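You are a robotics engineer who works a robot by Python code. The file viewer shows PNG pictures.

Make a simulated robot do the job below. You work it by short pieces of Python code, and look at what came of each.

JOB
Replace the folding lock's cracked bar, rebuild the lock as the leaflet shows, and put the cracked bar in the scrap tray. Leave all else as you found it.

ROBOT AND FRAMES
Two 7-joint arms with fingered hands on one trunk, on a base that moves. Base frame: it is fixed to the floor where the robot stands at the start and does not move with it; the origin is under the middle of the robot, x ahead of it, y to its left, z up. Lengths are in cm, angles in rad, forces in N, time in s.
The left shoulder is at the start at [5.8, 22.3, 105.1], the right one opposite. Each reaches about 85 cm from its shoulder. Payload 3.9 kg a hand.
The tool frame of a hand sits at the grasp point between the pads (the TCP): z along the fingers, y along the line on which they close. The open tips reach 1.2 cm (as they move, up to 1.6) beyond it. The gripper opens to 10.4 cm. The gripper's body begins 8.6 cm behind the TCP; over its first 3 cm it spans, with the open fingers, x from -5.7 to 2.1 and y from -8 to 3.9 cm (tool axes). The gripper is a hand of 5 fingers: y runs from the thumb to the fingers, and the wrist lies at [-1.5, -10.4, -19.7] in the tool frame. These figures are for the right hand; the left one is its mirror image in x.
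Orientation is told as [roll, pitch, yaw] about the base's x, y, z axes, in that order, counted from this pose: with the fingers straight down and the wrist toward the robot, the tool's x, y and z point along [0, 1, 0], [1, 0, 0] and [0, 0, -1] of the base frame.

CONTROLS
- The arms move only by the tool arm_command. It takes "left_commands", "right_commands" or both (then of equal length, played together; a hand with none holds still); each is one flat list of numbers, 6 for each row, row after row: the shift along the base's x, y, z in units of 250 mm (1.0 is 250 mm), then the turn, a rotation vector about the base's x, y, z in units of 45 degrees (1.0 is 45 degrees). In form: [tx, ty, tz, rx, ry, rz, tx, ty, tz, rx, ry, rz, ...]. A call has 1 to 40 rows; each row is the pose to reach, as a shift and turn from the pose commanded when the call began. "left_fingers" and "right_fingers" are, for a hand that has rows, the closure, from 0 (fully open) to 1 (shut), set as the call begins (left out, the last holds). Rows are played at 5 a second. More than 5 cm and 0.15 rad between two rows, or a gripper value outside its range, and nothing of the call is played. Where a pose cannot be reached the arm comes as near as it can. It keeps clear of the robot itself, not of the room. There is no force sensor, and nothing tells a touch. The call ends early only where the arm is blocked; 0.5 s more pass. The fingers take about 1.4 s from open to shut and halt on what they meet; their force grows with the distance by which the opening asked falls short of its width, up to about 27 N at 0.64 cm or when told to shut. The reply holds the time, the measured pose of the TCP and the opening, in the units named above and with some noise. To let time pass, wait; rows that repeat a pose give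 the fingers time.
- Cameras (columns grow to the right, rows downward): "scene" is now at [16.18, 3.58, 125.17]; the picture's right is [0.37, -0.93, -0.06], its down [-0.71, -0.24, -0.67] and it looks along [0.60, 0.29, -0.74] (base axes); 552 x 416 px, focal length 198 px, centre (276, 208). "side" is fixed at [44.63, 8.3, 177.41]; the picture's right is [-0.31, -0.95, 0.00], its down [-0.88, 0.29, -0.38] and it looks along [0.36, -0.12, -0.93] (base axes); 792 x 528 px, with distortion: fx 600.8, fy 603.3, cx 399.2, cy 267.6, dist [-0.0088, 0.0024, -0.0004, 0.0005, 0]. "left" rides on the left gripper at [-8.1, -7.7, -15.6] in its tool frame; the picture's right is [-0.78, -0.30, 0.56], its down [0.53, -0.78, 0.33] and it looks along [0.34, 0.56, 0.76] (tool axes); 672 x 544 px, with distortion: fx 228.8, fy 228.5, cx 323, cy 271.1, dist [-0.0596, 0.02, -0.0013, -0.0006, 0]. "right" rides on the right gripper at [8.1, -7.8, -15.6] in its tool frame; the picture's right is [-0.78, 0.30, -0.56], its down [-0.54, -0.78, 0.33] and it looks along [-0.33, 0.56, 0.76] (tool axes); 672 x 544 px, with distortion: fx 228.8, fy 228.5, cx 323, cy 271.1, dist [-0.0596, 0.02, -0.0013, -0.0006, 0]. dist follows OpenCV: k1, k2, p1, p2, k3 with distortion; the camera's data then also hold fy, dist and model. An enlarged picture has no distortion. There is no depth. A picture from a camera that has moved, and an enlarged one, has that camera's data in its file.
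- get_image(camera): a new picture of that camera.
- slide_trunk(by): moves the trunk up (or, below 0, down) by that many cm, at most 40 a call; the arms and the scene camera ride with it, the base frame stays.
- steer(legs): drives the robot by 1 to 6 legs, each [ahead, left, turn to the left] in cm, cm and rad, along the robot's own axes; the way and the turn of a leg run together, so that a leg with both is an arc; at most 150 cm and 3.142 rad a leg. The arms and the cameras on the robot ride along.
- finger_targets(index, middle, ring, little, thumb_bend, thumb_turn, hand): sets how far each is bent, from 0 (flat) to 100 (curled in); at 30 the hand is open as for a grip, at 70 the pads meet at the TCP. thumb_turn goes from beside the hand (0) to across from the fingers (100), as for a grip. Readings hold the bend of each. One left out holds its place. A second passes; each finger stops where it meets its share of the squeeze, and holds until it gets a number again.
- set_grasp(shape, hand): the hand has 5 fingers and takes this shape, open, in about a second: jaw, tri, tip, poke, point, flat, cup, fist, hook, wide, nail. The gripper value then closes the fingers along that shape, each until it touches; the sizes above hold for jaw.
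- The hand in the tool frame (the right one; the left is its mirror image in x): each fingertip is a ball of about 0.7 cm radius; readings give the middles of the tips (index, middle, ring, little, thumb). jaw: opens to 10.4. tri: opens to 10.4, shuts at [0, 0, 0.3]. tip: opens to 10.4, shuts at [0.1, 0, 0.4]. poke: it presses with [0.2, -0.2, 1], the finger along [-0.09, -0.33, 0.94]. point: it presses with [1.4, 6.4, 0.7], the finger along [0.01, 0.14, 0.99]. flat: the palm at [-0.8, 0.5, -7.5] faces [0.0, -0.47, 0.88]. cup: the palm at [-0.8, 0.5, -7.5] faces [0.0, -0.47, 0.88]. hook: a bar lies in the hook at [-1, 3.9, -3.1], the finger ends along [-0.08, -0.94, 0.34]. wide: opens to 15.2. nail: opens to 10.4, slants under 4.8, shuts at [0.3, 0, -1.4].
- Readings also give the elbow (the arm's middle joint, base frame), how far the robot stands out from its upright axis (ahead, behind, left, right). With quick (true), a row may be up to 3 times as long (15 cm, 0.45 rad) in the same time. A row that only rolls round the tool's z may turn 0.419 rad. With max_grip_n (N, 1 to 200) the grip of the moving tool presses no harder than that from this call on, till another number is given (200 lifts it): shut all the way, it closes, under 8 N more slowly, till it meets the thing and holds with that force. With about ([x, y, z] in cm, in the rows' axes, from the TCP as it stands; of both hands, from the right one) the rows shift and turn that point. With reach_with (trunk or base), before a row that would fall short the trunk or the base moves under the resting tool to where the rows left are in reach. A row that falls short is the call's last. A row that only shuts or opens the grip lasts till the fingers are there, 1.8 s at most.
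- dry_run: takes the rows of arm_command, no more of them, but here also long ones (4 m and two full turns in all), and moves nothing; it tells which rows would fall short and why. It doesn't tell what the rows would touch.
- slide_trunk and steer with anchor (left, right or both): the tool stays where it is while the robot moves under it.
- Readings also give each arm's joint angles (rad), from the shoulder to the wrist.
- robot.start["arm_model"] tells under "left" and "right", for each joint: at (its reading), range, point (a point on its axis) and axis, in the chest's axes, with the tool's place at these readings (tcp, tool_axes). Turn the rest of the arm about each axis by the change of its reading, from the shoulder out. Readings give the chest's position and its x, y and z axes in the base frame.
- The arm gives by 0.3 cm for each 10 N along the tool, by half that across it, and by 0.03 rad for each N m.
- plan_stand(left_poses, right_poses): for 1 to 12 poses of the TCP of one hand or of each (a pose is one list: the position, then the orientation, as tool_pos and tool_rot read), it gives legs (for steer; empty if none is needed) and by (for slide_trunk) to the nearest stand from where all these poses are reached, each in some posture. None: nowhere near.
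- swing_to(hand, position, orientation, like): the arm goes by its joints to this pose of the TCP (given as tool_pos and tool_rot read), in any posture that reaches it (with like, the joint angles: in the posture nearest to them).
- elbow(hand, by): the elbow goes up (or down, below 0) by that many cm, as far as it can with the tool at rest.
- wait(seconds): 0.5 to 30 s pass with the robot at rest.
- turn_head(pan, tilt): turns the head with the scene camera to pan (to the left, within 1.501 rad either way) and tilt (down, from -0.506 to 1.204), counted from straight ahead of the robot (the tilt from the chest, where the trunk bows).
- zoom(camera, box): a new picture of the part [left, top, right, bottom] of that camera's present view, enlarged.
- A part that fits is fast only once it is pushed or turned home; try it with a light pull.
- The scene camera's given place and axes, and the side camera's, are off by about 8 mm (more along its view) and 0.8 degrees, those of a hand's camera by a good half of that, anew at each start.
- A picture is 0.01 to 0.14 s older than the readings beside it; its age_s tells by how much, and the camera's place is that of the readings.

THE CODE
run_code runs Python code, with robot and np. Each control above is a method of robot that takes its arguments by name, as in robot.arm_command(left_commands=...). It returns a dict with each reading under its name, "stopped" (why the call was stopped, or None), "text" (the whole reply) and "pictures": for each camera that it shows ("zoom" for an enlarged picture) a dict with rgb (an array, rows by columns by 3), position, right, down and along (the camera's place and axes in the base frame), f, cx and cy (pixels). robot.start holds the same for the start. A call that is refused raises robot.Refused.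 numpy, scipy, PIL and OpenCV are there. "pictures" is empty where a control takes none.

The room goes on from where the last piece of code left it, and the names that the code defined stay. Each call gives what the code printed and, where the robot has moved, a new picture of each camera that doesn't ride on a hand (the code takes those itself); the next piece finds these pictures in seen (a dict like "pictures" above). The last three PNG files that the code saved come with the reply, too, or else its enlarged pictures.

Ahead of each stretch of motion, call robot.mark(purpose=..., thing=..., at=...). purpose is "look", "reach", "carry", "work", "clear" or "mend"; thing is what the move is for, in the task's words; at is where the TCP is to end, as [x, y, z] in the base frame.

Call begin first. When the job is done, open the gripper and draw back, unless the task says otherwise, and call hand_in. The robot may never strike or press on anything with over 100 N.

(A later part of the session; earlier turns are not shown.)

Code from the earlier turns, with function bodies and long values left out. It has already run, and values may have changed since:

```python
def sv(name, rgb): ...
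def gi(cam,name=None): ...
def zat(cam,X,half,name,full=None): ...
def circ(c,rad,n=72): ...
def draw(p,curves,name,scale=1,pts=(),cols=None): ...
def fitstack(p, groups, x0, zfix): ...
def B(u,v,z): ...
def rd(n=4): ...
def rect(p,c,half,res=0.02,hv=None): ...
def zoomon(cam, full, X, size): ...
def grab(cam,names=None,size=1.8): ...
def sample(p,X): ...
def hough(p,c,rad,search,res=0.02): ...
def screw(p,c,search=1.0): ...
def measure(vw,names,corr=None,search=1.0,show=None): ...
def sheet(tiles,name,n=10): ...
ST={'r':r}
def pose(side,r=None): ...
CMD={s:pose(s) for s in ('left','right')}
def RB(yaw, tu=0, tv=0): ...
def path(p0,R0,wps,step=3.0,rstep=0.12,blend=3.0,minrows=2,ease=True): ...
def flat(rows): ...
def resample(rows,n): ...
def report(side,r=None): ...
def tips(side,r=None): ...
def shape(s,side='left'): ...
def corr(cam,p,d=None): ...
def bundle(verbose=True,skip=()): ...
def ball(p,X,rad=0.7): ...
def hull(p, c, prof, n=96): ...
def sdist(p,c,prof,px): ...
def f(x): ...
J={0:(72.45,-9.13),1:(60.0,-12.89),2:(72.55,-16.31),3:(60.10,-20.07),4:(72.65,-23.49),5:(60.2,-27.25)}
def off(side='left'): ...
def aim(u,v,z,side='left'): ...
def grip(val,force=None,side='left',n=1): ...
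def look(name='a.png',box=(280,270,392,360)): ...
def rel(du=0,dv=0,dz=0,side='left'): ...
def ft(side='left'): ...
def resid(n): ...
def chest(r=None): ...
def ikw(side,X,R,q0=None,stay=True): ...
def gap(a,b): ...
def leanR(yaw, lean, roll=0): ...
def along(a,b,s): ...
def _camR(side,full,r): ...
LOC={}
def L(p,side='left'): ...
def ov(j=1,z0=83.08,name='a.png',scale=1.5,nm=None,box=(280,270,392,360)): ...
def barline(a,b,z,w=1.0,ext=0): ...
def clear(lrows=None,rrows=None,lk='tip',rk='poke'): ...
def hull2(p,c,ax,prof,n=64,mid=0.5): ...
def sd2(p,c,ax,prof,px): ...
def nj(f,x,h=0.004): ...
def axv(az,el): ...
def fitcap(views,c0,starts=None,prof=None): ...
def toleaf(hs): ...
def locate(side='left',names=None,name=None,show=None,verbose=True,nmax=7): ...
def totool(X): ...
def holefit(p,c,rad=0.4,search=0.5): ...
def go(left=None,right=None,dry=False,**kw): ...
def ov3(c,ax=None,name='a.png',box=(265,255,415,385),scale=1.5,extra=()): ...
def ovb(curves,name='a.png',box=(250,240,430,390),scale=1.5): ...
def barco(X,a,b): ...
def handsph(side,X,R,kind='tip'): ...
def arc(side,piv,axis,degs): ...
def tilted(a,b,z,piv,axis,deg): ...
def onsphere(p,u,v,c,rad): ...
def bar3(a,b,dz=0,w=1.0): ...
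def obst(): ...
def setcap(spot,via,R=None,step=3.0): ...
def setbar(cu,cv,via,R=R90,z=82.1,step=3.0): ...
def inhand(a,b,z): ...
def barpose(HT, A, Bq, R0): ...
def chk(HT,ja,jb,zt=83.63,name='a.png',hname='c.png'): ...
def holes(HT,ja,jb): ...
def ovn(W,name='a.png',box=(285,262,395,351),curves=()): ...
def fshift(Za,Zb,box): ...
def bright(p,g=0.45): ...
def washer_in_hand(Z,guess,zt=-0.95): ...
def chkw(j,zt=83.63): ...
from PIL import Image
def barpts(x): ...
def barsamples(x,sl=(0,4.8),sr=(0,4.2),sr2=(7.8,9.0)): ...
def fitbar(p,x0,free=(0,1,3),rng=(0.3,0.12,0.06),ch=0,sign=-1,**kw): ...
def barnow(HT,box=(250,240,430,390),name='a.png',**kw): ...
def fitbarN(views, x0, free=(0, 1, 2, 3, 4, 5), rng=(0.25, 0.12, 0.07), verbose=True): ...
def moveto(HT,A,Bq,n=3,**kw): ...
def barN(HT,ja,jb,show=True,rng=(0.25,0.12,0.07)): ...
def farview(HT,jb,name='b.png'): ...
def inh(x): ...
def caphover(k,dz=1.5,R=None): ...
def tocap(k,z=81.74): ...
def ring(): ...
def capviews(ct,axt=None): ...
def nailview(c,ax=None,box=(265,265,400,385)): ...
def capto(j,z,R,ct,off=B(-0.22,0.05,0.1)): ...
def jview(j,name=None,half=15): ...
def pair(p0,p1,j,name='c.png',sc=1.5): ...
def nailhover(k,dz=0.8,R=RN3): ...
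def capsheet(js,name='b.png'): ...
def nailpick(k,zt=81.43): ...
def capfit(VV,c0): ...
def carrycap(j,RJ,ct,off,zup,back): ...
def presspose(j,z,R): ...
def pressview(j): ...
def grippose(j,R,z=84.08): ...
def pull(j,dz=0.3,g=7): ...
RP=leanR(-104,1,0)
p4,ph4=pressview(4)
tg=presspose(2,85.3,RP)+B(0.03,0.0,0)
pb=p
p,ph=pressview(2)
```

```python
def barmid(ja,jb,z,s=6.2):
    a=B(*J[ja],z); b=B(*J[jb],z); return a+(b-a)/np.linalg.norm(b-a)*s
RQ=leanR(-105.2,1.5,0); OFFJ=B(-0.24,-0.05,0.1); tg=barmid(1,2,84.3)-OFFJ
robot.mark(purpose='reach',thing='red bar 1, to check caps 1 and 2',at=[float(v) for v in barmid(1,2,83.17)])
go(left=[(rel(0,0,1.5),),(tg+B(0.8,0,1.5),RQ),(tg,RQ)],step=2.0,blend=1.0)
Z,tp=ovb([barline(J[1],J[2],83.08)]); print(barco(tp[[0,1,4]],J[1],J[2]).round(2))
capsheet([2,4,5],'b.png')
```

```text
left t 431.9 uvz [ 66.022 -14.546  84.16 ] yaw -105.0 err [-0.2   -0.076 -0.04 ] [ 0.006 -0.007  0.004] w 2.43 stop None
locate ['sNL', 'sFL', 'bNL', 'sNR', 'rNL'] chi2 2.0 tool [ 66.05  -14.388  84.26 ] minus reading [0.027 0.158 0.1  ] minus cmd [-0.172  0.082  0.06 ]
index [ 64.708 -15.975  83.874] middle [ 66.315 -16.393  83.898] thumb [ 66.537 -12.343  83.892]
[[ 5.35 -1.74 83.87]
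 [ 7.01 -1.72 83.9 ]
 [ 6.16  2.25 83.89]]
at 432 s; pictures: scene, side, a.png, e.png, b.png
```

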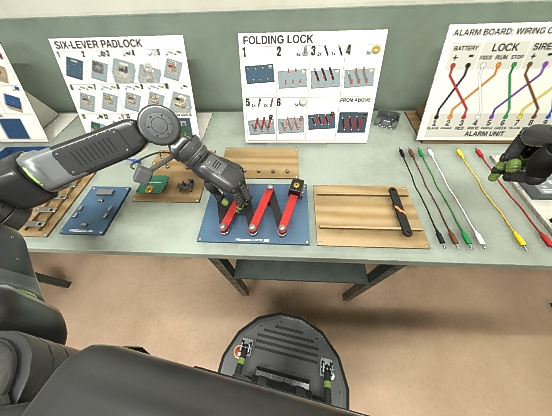

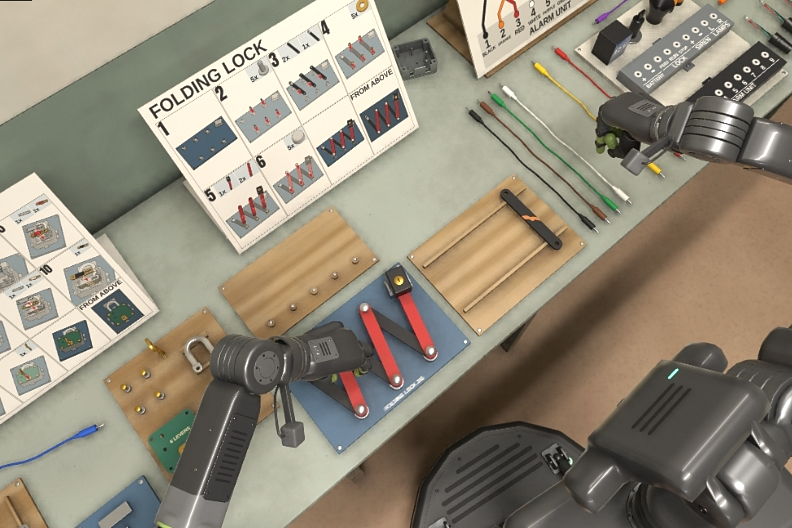

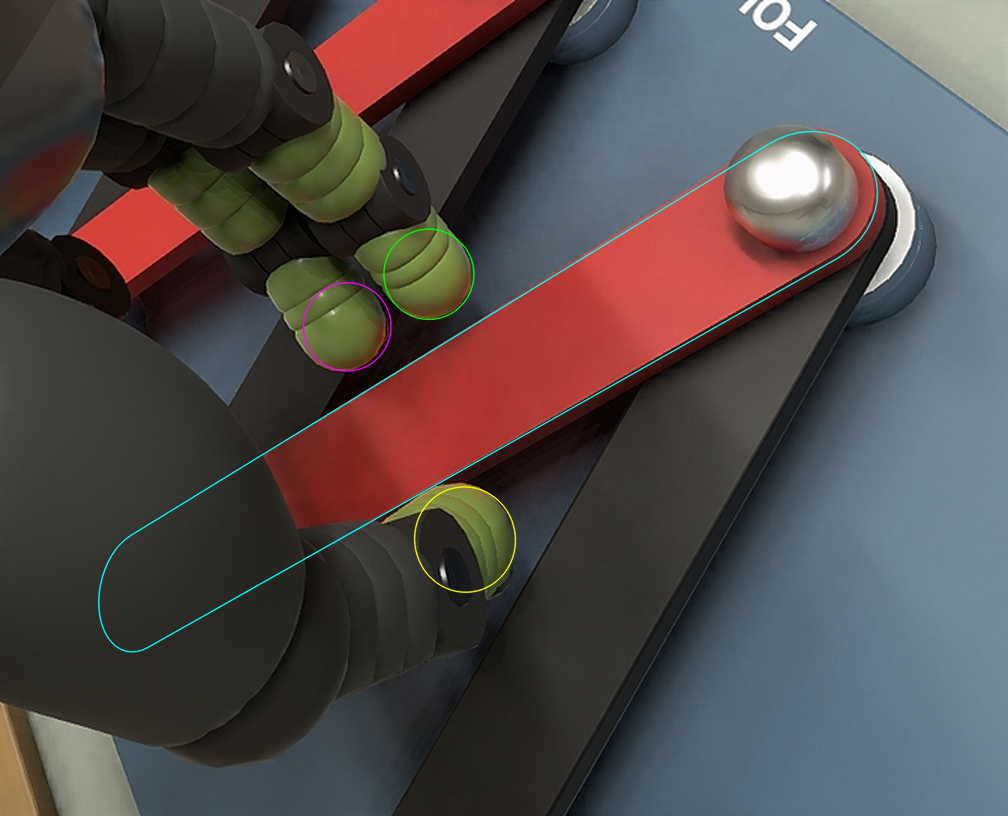

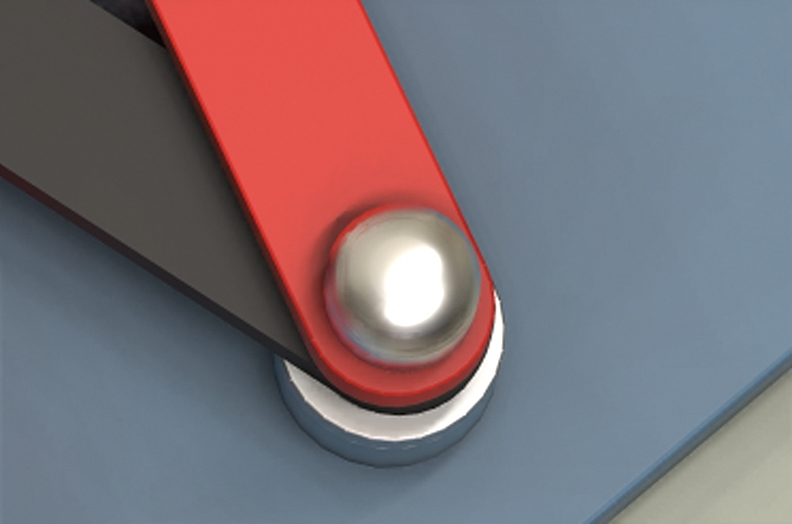

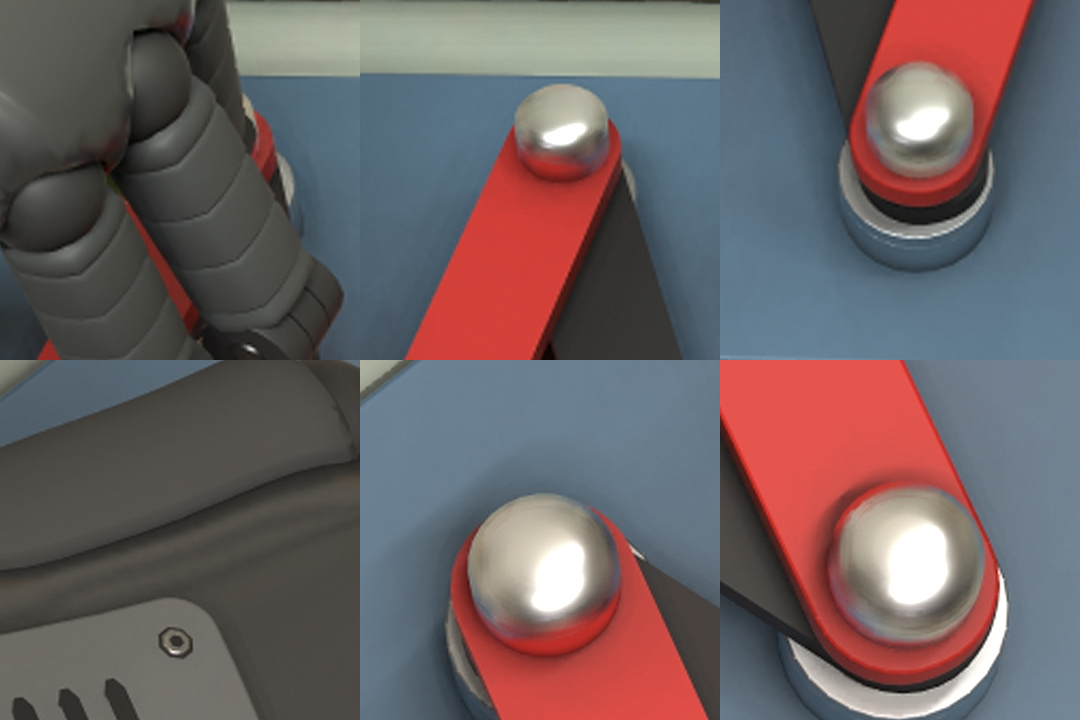

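```python
def bargrab(ja,jb,zb=82.83,s=6.2):
    Xt,Rt=LOC['left_tool']; t=barmid(ja,jb,zb,s); m=Xt+Rt@np.array([-0.02,-0.02,0.37])
    go(left=[(CMD['left'][0]+(t-m)*[1,1,0.25],),(CMD['left'][0]+(t-m),)],minrows=3,blend=0.1)
    go(left=[(rel(),)],minrows=2,lf=0.88,grip=8)
    Z,tp=ovb([barline(J[ja],J[jb],83.08)]); print(barco(tp[[0,1,4]],J[ja],J[jb]).round(2).tolist()); return Z
def snap3(ja,jb):
    Hf=gi('scene'); return [corr('scene',zat('scene',B(*J[ja],82.8),13,'e.png',Hf)),corr('scene',zat('scene',B(J[jb][0]-2,J[jb][1]-0.8,82.8),18,'e.png',Hf)),L(look('e.png',(330,235,440,325)))]
Z=bargrab(1,2); s0=snap3(1,2)
robot.mark(purpose='work',thing='light pull on red bar 1 and its caps',at=[float(v) for v in rel(0,0,0.3)])
X0=LOC['left_tool'][0]
go(left=[(rel(0,0,0.35),)],minrows=2); X1=locate()[0]; print('rise',(X1-X0)[2]); s1=snap3(1,2)
def cmp3(s0,s1,ja,jb):
    for i,nm in enumerate(('b.png','c.png','a.png')):
        ims=[]
        for q in (s0[i],s1[i]):
            draw(q,[barline(J[ja],J[jb],83.08),barline(J[ja-1],J[ja],82.38),barline(J[jb],J[jb+1],82.38)],'e.png',1.2); ims.append(np.array(Image.open('e.png')))
        sv(nm,np.hstack(ims))
cmp3(s0,s1,1,2)
```

```text
left t 433.0 uvz [ 66.061 -14.668  83.37 ] yaw -105.0 err [-0.106 -0.051  0.23 ] [ 0.004 -0.009  0.004] w 2.46 stop None
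left t 434.3 uvz [ 66.067 -14.681  83.18 ] yaw -105.0 err [-0.1   -0.064  0.04 ] [ 0.004 -0.007  0.004] w 1.76 stop None
locate ['sNL', 'sFL', 'bNL', 'sNR'] chi2 1.4 tool [ 65.95  -14.555  83.169] minus reading [-0.117  0.127 -0.011] minus cmd [-0.217  0.063  0.029]
index [ 64.71  -15.795  82.778] middle [ 66.456 -16.228  82.941] thumb [ 66.362 -13.027  82.813]
[[5.31, -1.56, 82.78], [7.11, -1.52, 82.94], [6.17, 1.54, 82.81]]
left t 435.2 uvz [ 66.061 -14.668  83.63 ] yaw -105.0 err [-0.106 -0.051  0.14 ] [ 0.006 -0.009  0.004] w 1.76 stop None
locate ['sNL', 'sFL', 'bNL', 'sNR', 'rNL'] chi2 3.1 tool [ 65.932 -14.612  83.497] minus reading [-0.129  0.056 -0.133] minus cmd [-0.235  0.005  0.006]
rise 0.3274065905969934
at 435 s; pictures: scene, side, c.png, e.png, a.png
```

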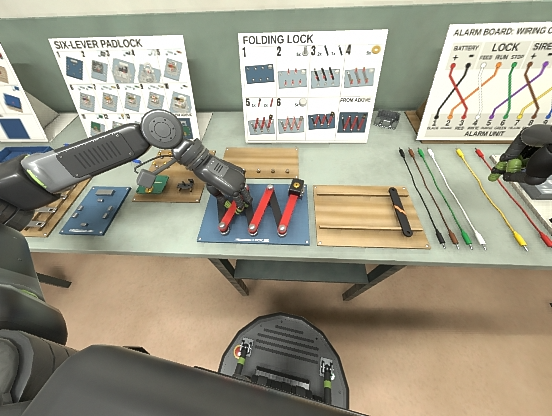

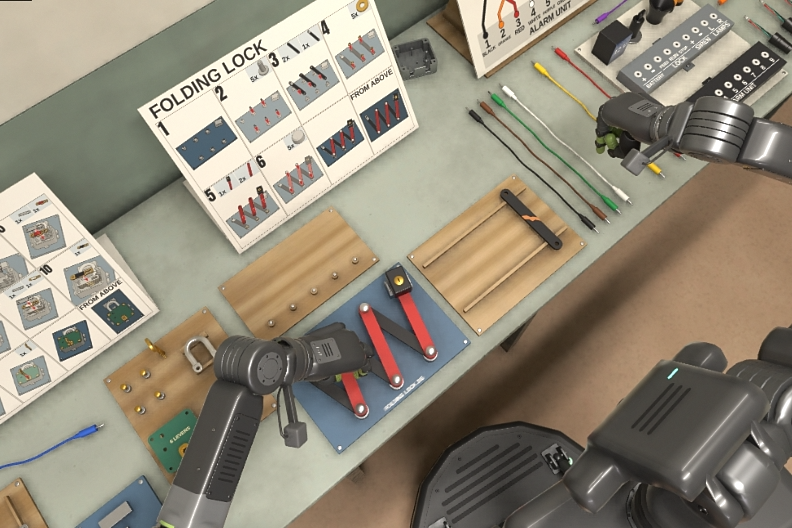

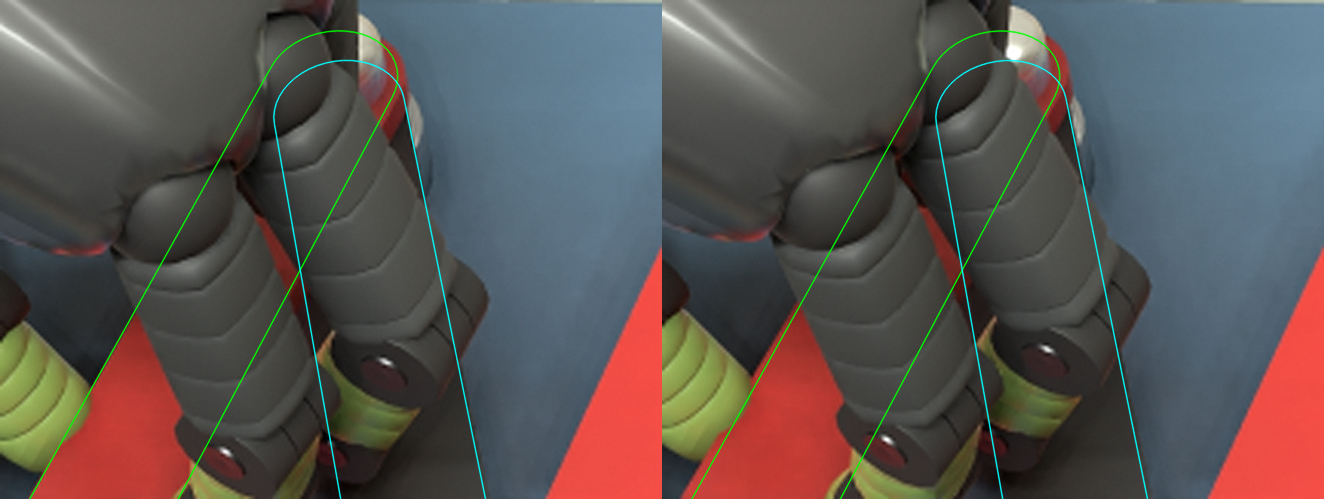

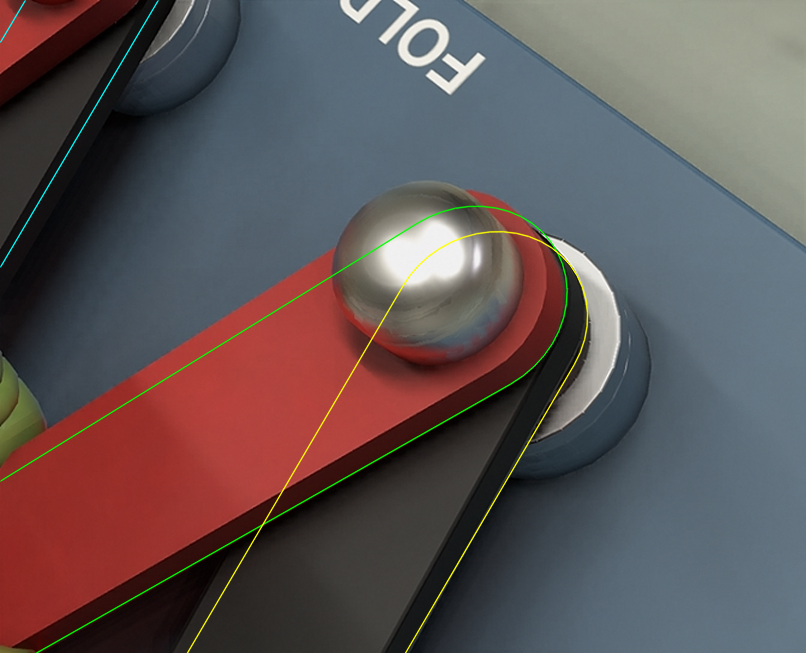

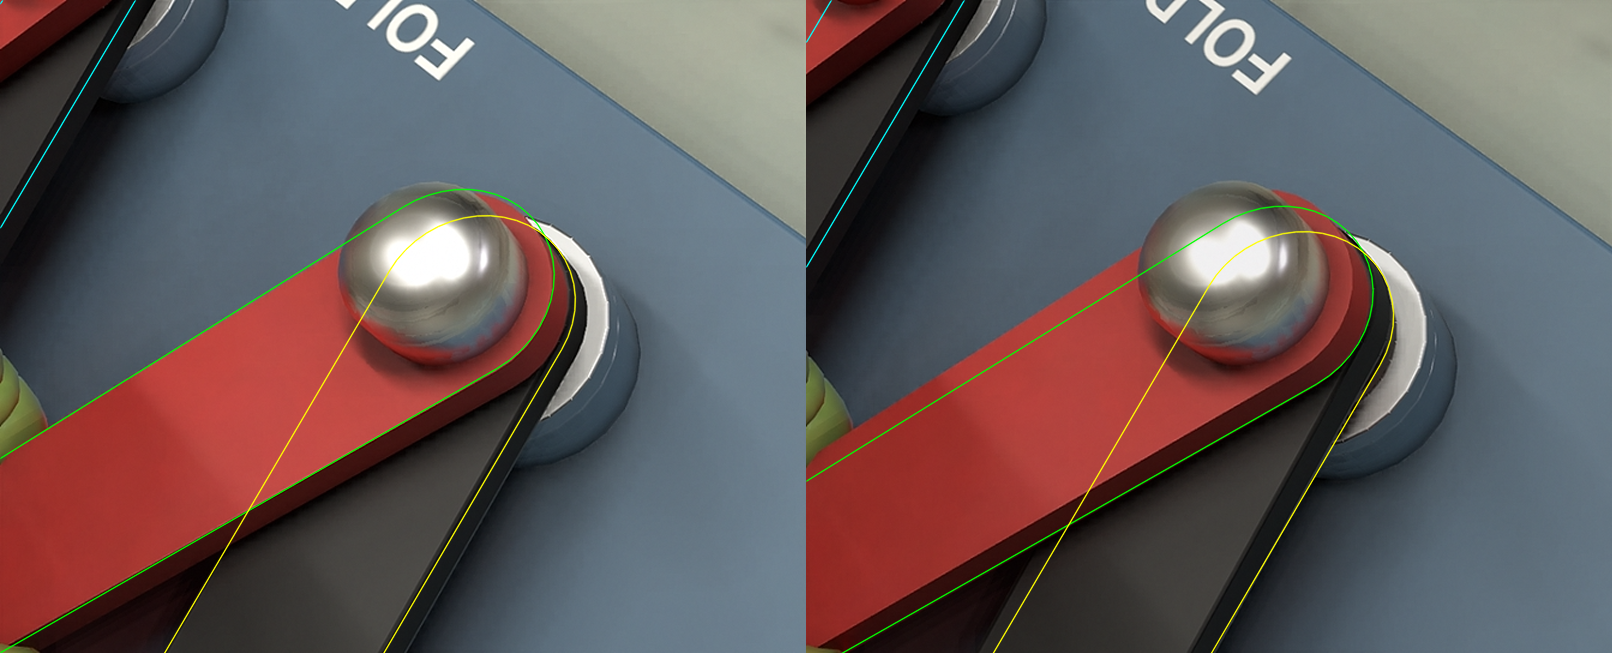

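```python
go(left=[(rel(0,0.03,-0.4),)],minrows=2); locate(); s2=snap3(1,2); cmp3(s0,s2,1,2); A1=np.array(Image.open('a.png'))
robot.mark(purpose='clear',thing='red bar 1',at=[float(v) for v in rel(0,0,1.6)])
go(left=[(rel(0,0,0.08),)],minrows=2,lf=0.76)
OFFJ=B(-0.2,0.1,0.06); tg=barmid(3,4,84.3)-OFFJ
robot.mark(purpose='reach',thing='red bar 2, to check caps 3 and 4',at=[float(v) for v in barmid(3,4,83.17)])
go(left=[(rel(0,0,1.9),),(tg+B(0,0,0.8),RQ),(tg,RQ)],step=2.0,blend=1.0)
Z,tp=ovb([barline(J[3],J[4],83.08)]); print(barco(tp[[0,1,4]],J[3],J[4]).round(2))
capsheet([1,2,5],'b.png'); sv('c.png',A1)
```

```text
left t 436.2 uvz [ 66.075 -14.717  83.12 ] yaw -105.0 err [-0.093 -0.129  0.03 ] [ 0.004 -0.01   0.004] w 1.78 stop None
locate ['sNL', 'sFL', 'bNL', 'sNR', 'rNL'] chi2 3.8 tool [ 65.983 -14.646  83.141] minus reading [-0.092  0.07   0.021] minus cmd [-0.184 -0.059  0.051]
left t 438.0 uvz [ 66.063 -14.776  83.25 ] yaw -105.1 err [-0.105 -0.189  0.08 ] [ 0.004 -0.01   0.002] w 2.39 stop None
left t 439.9 uvz [ 65.945 -21.918  84.43 ] yaw -105.1 err [-0.337 -0.118  0.19 ] [ 0.006 -0.007  0.003] w 2.59 stop None
locate ['sNR', 'rNL', 'rFR'] chi2 0.6 tool [ 66.028 -21.795  84.405] minus reading [ 0.082  0.123 -0.025] minus cmd [-0.254  0.005  0.165]
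index [ 64.736 -23.393  84.055] middle [ 66.436 -24.002  84.044] thumb [ 66.698 -19.757  83.994]
[[ 5.35 -1.99 84.06]
 [ 7.15 -2.13 84.04]
 [ 6.28  2.04 83.99]]
at 440 s; pictures: scene, side, e.png, b.png, c.png
```

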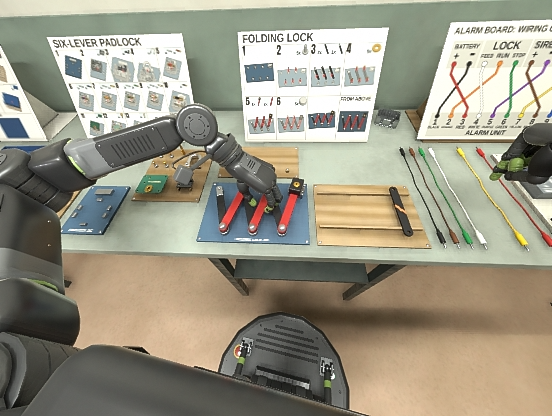

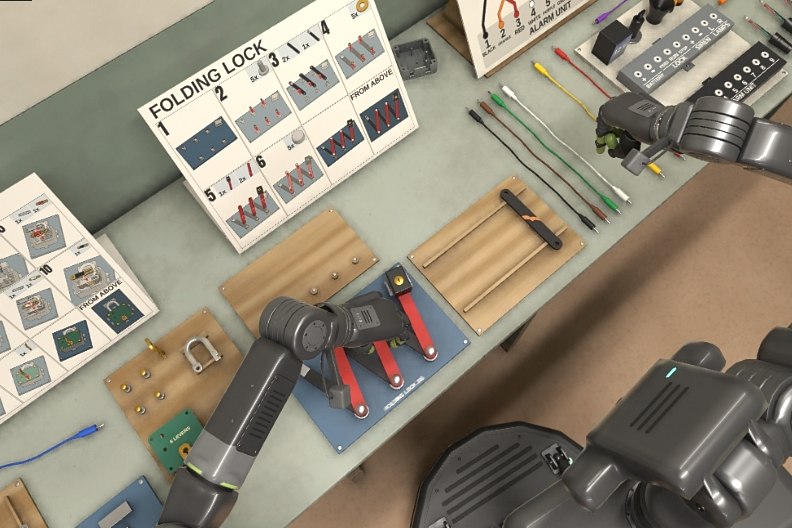

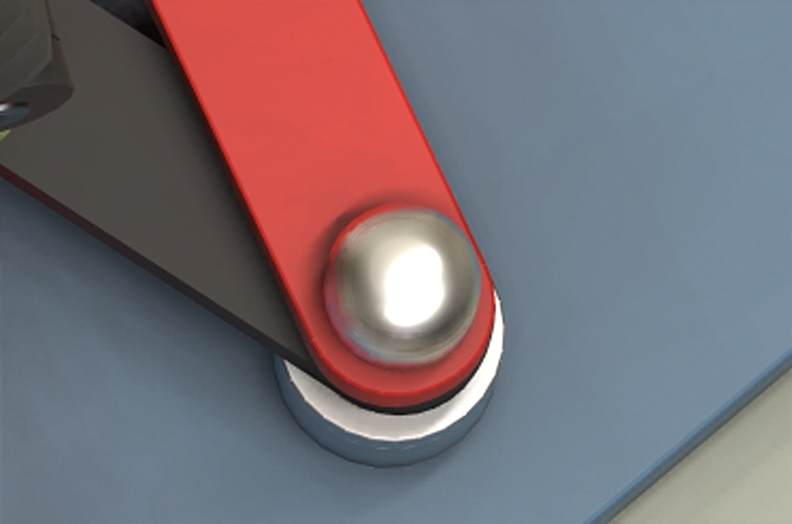

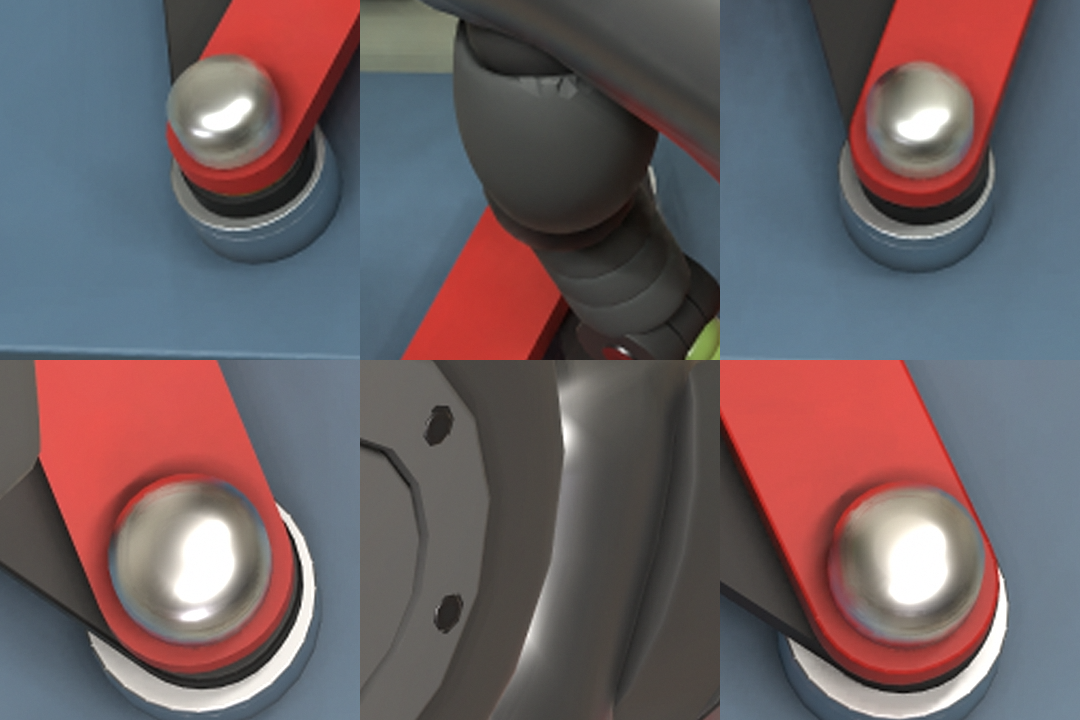

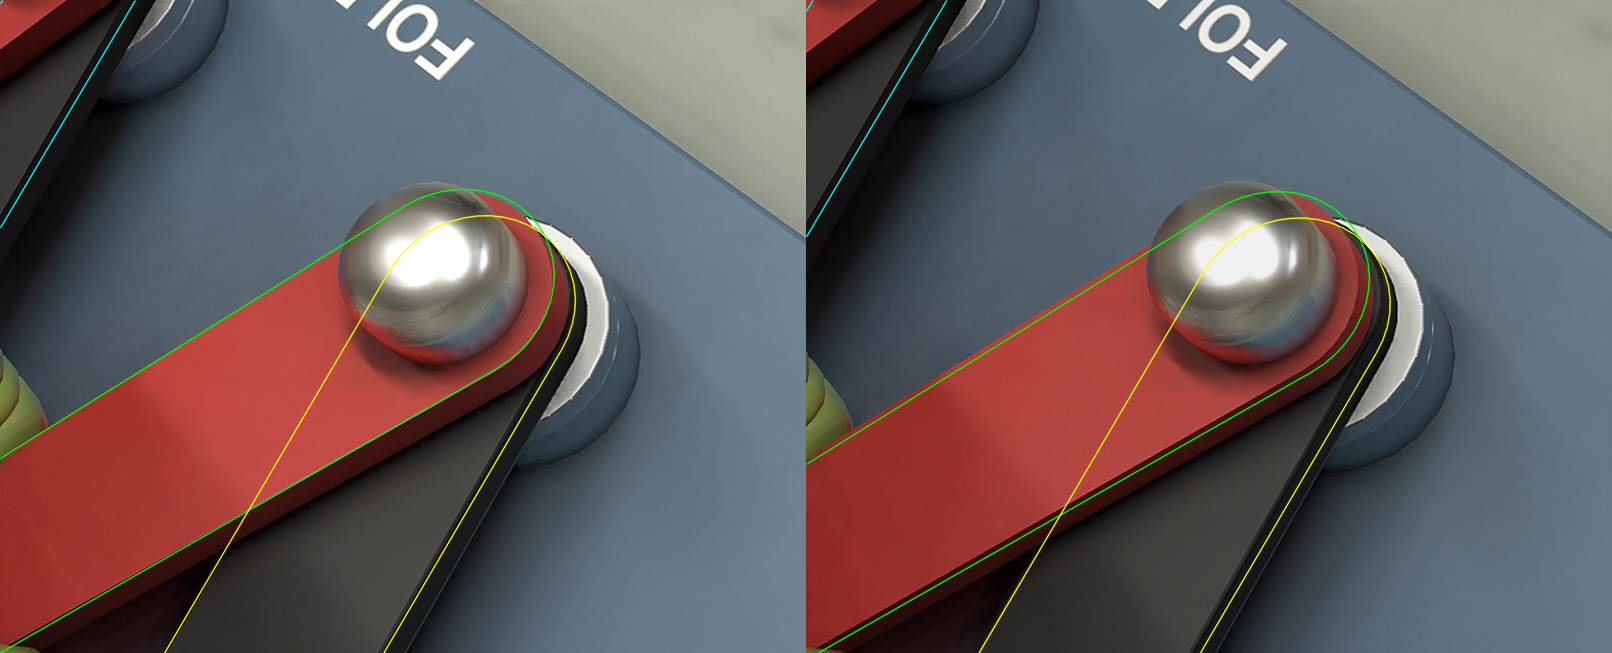

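```python
Z=bargrab(3,4); s0=snap3(3,4)
robot.mark(purpose='work',thing='light pull on red bar 2 and its caps',at=[float(v) for v in rel(0,0,0.3)])
X0=LOC['left_tool'][0]
go(left=[(rel(0,0,0.32),)],minrows=2); X1=locate()[0]; print('rise',(X1-X0)[2]); s1=snap3(3,4)
cmp3(s0,s1,3,4)
for nm in ('b.png','c.png','a.png'): sv(nm,np.array(Image.open(nm)))
```

```text
left t 441.0 uvz [ 66.143 -21.877  83.36 ] yaw -105.2 err [-0.206 -0.155  0.325] [ 0.004 -0.011  0.001] w 2.5 stop None
left t 442.3 uvz [ 66.308 -21.726  83.18 ] yaw -105.1 err [-0.041 -0.004  0.145] [ 0.004 -0.009  0.003] w 1.46 stop None
locate ['sNR', 'rNL'] chi2 0.3 tool [ 66.15  -21.806  83.072] minus reading [-0.159 -0.08  -0.108] minus cmd [-0.199 -0.084  0.037]
index [ 64.888 -23.05   82.688] middle [ 66.624 -23.525  82.752] thumb [ 66.592 -20.359  82.699]
[[5.4, -1.62, 82.69], [7.2, -1.62, 82.75], [6.34, 1.43, 82.7]]
left t 443.2 uvz [ 66.258 -21.857  83.32 ] yaw -105.0 err [-0.091 -0.135 -0.035] [ 0.006 -0.007  0.004] w 1.42 stop None
locate ['sNR', 'rNL'] chi2 0.7 tool [ 66.143 -21.751  83.318] minus reading [-0.115  0.105 -0.002] minus cmd [-0.206 -0.029 -0.037]
rise 0.24623394394595266
at 443 s; pictures: scene, side, b.png, c.png, a.png
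```

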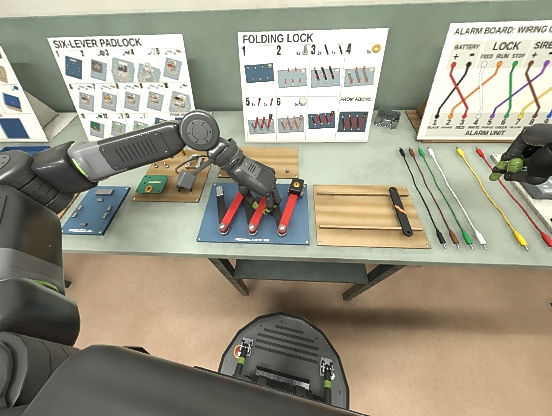

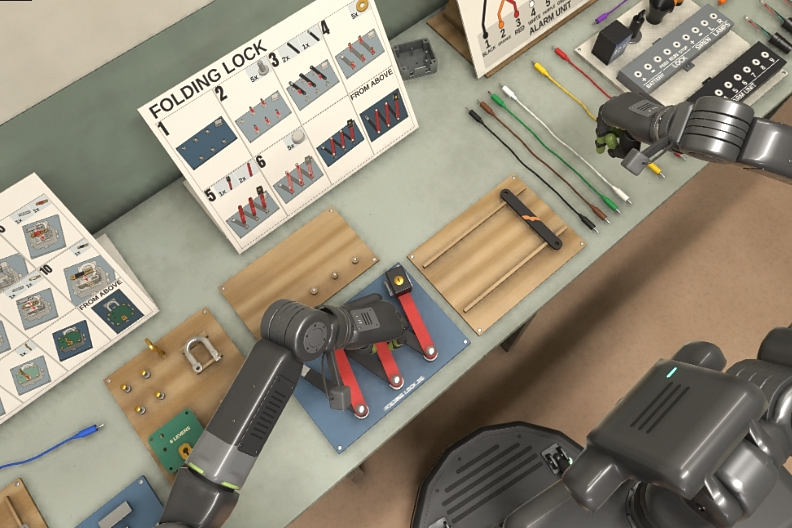

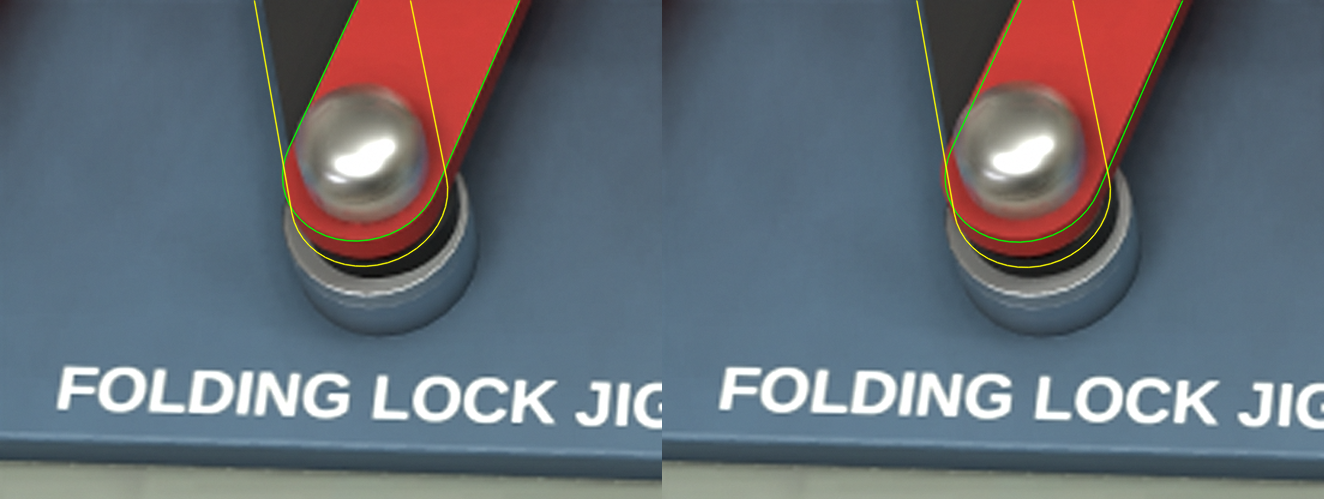

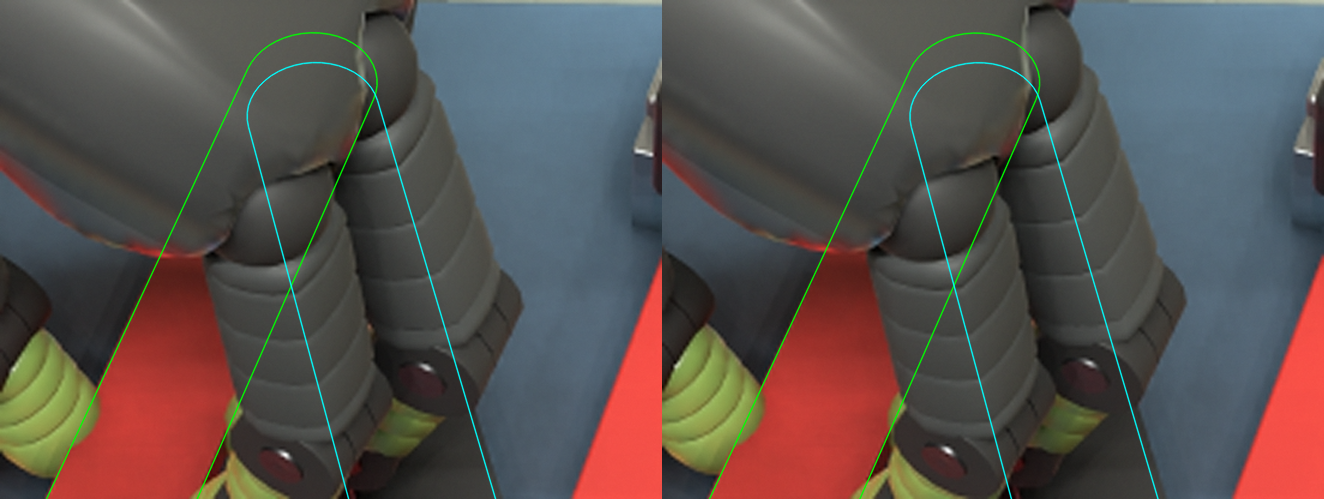

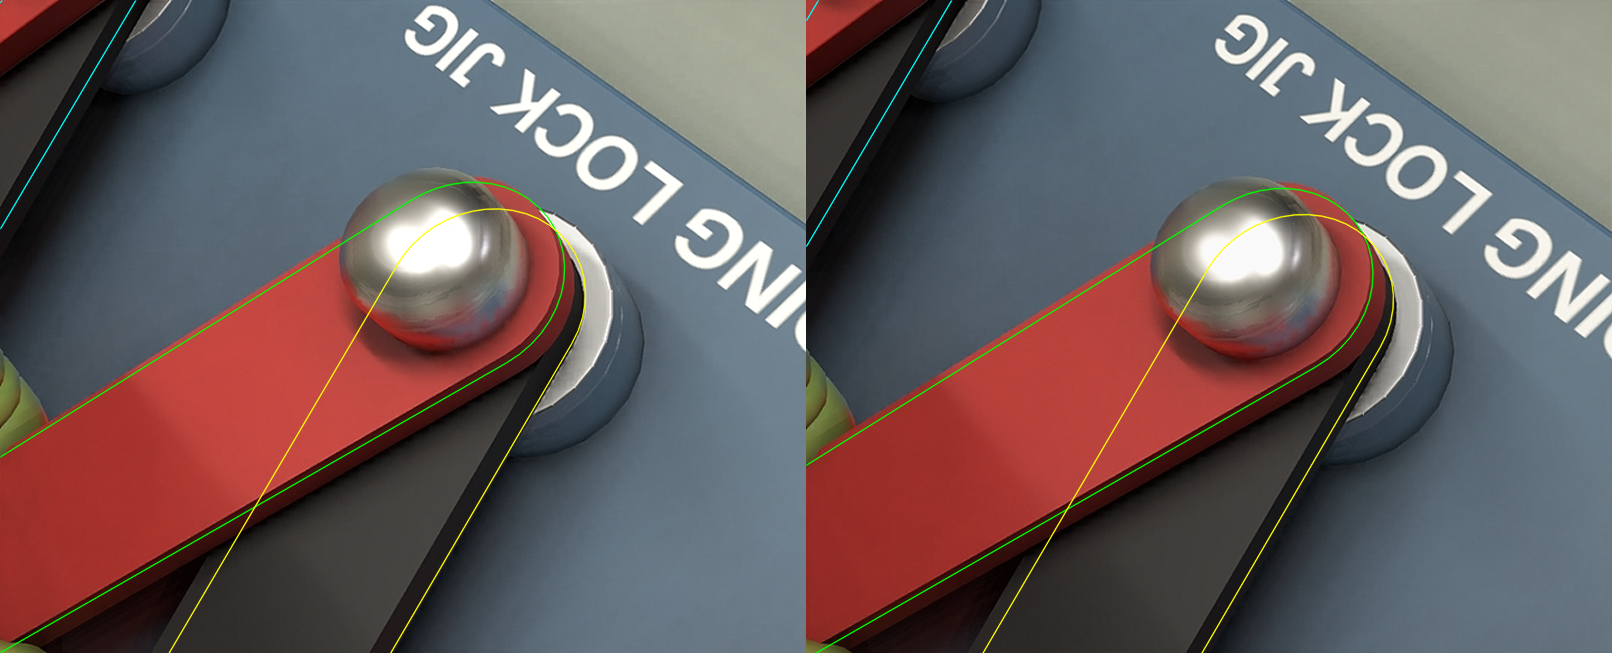

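```python
go(left=[(rel(0,0,0.22),)],minrows=2); X1=locate()[0]; print('rise',(X1-X0)[2]); s1=snap3(3,4)
cmp3(s0,s1,3,4)
for nm in ('b.png','c.png','a.png'): sv(nm,np.array(Image.open(nm)))
```

```text
left t 443.9 uvz [ 66.359 -21.928  83.63 ] yaw -105.0 err [ 0.01  -0.206  0.055] [ 0.006 -0.007  0.004] w 1.42 stop None
locate ['sNR', 'rNL'] chi2 0.2 tool [ 66.172 -21.874  83.532] minus reading [-0.187  0.054 -0.098] minus cmd [-0.177 -0.152 -0.043]
rise 0.4600039105681333
at 444 s; pictures: scene, side, b.png, c.png, a.png
```

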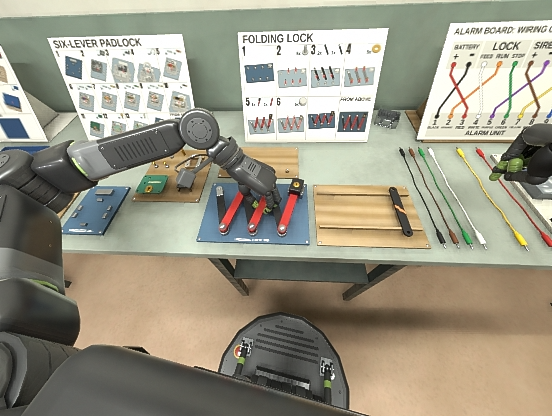

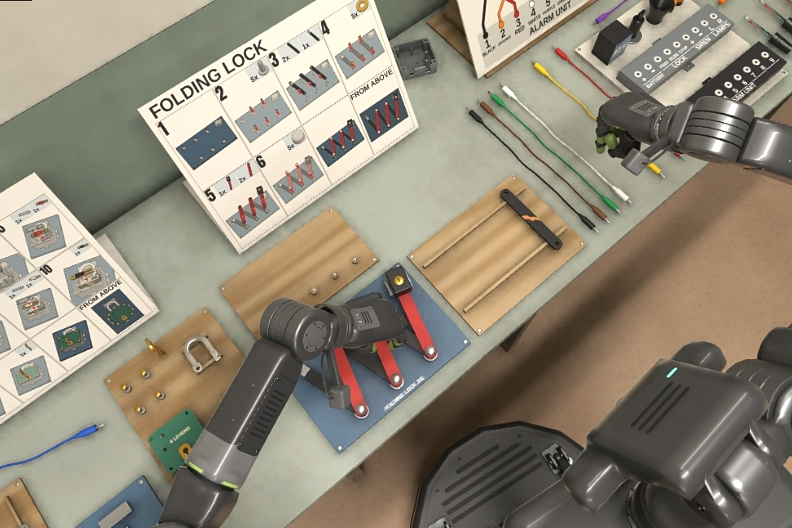

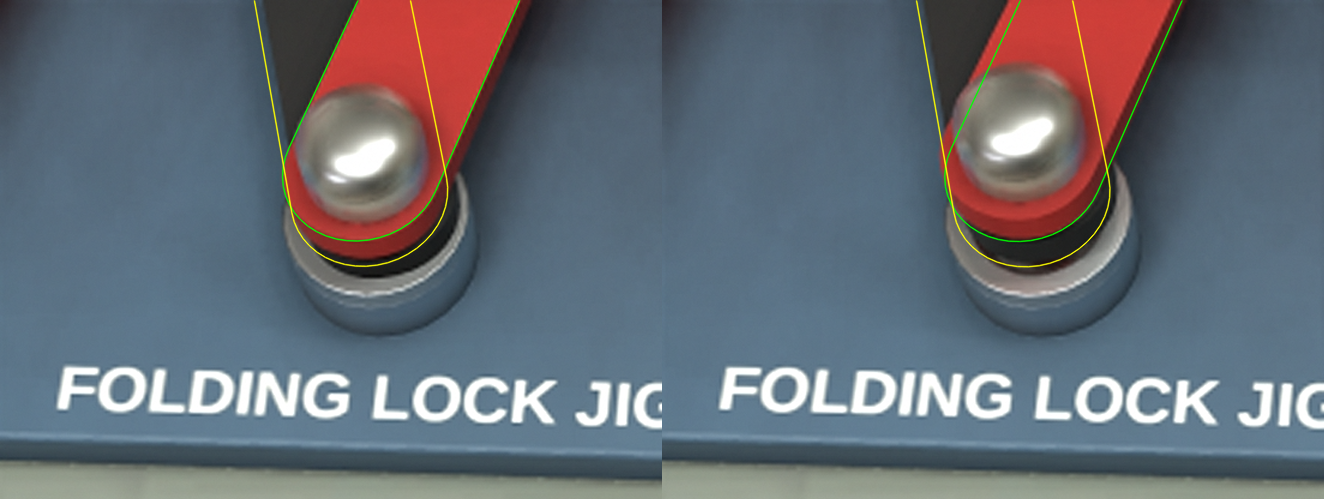

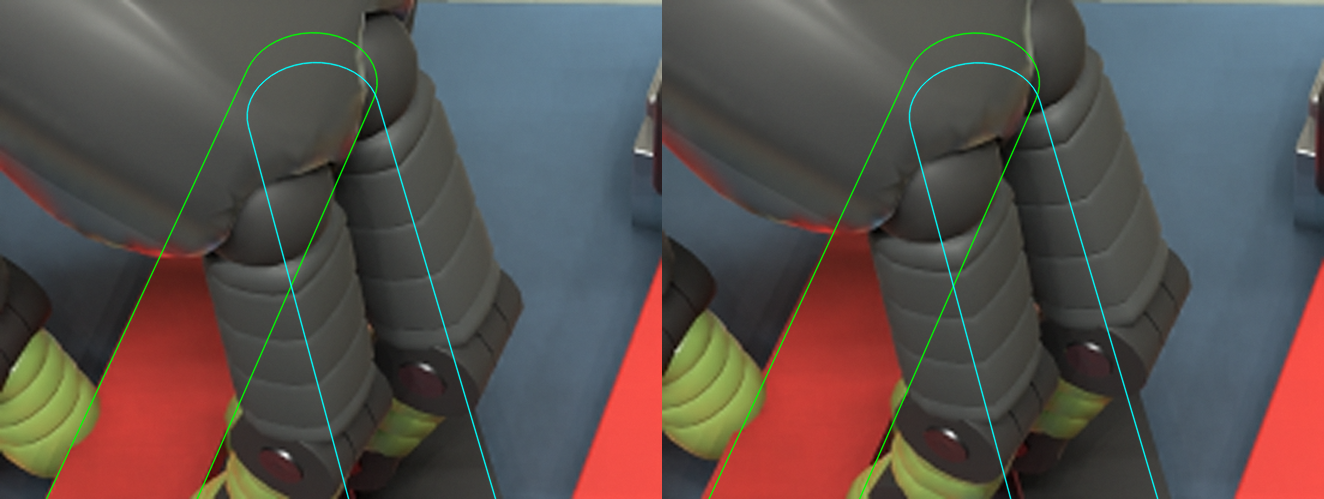

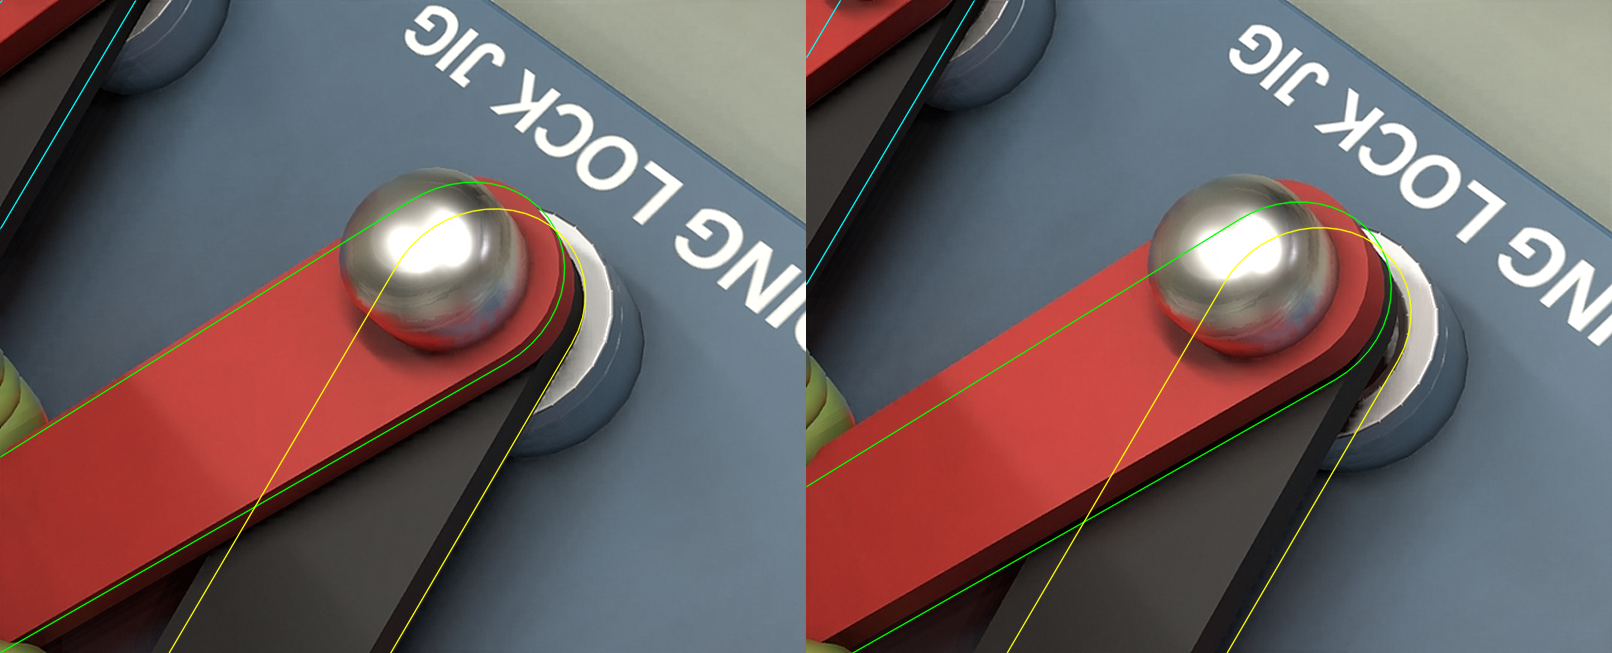

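```python
go(left=[(rel(-0.02,0.06,-0.53),)],minrows=3); locate(); s2=snap3(3,4); cmp3(s0,s2,3,4); A1=np.array(Image.open('b.png')); sv('c.png',A1)
print(ST['r']['left_elbow'],ST['r']['left_joint angles'],robot.start.get('left_tool_pos'),robot.start.get('left_tool_rot'),robot.start.get('left_joint angles'),robot.start.get('right_tool_pos'))
print([ (k,ST['r'][k]) for k in ST['r'] if k not in('pictures','text') and 'left' not in k[:5]])
```

```text
left t 445.0 uvz [ 66.115 -21.866  83.19 ] yaw -105.0 err [-0.214 -0.204  0.145] [ 0.006 -0.007  0.004] w 1.42 stop None
locate ['sNR', 'rNL'] chi2 0.5 tool [ 66.176 -21.707  83.15 ] minus reading [ 0.061  0.159 -0.04 ] minus cmd [-0.153 -0.045  0.105]
[46.72, 34.13, 101.48] [1.562, 0.932, -1.415, 1.943, 1.925, -1.11, -0.789] [44.14, 26.26, 94.67] [-0.003, 0.0, 0.0] [1.087, 0.899, -0.368, 2.286, 1.045, -1.96, 0.831] [44.44, -13.47, 95.3]
[('stopped', None), ('t', 445.0), ('right_tool_pos', [85.96, -39.68, 96.12]), ('right_tool_rot', [-0.003, -0.084, 0.196]), ('right_grip_width', 0.0), ('right_shape', 'poke'), ('right_bend', [71.0, 93.0, 95.0, 96.0, 100.0, 100.0]), ('right_fingertips', [[0.2, 0.13, 0.24], [-0.88, -0.46, -4.64], [-2.51, -0.69, -5.49], [-3.74, -0.81, -6.19], [0.57, -0.3, -4.12]]), ('right_joint angles', [2.248, 1.346, -1.782, 2.119, -1.862, 1.251, -2.292]), ('right_elbow', [56.8, -67.49, 109.22]), ('trunk travel left (down, up)', [-17.5, 21.6]), ('robot x, y, heading', [31.28, -18.09, 0.226]), ('stands out', [52.7, 42.4, 54.3, 60.8]), ('chest position', [33.3, -17.59, 105.57]), ('chest axes', [[0.9611, 0.2179, -0.1698], [-0.221, 0.9753, 0.0006], [0.1657, 0.037, 0.9855]]), ('head pan, tilt', [0.199, 0.798])]
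at 445 s; pictures: scene, side, e.png, a.png, c.png
```

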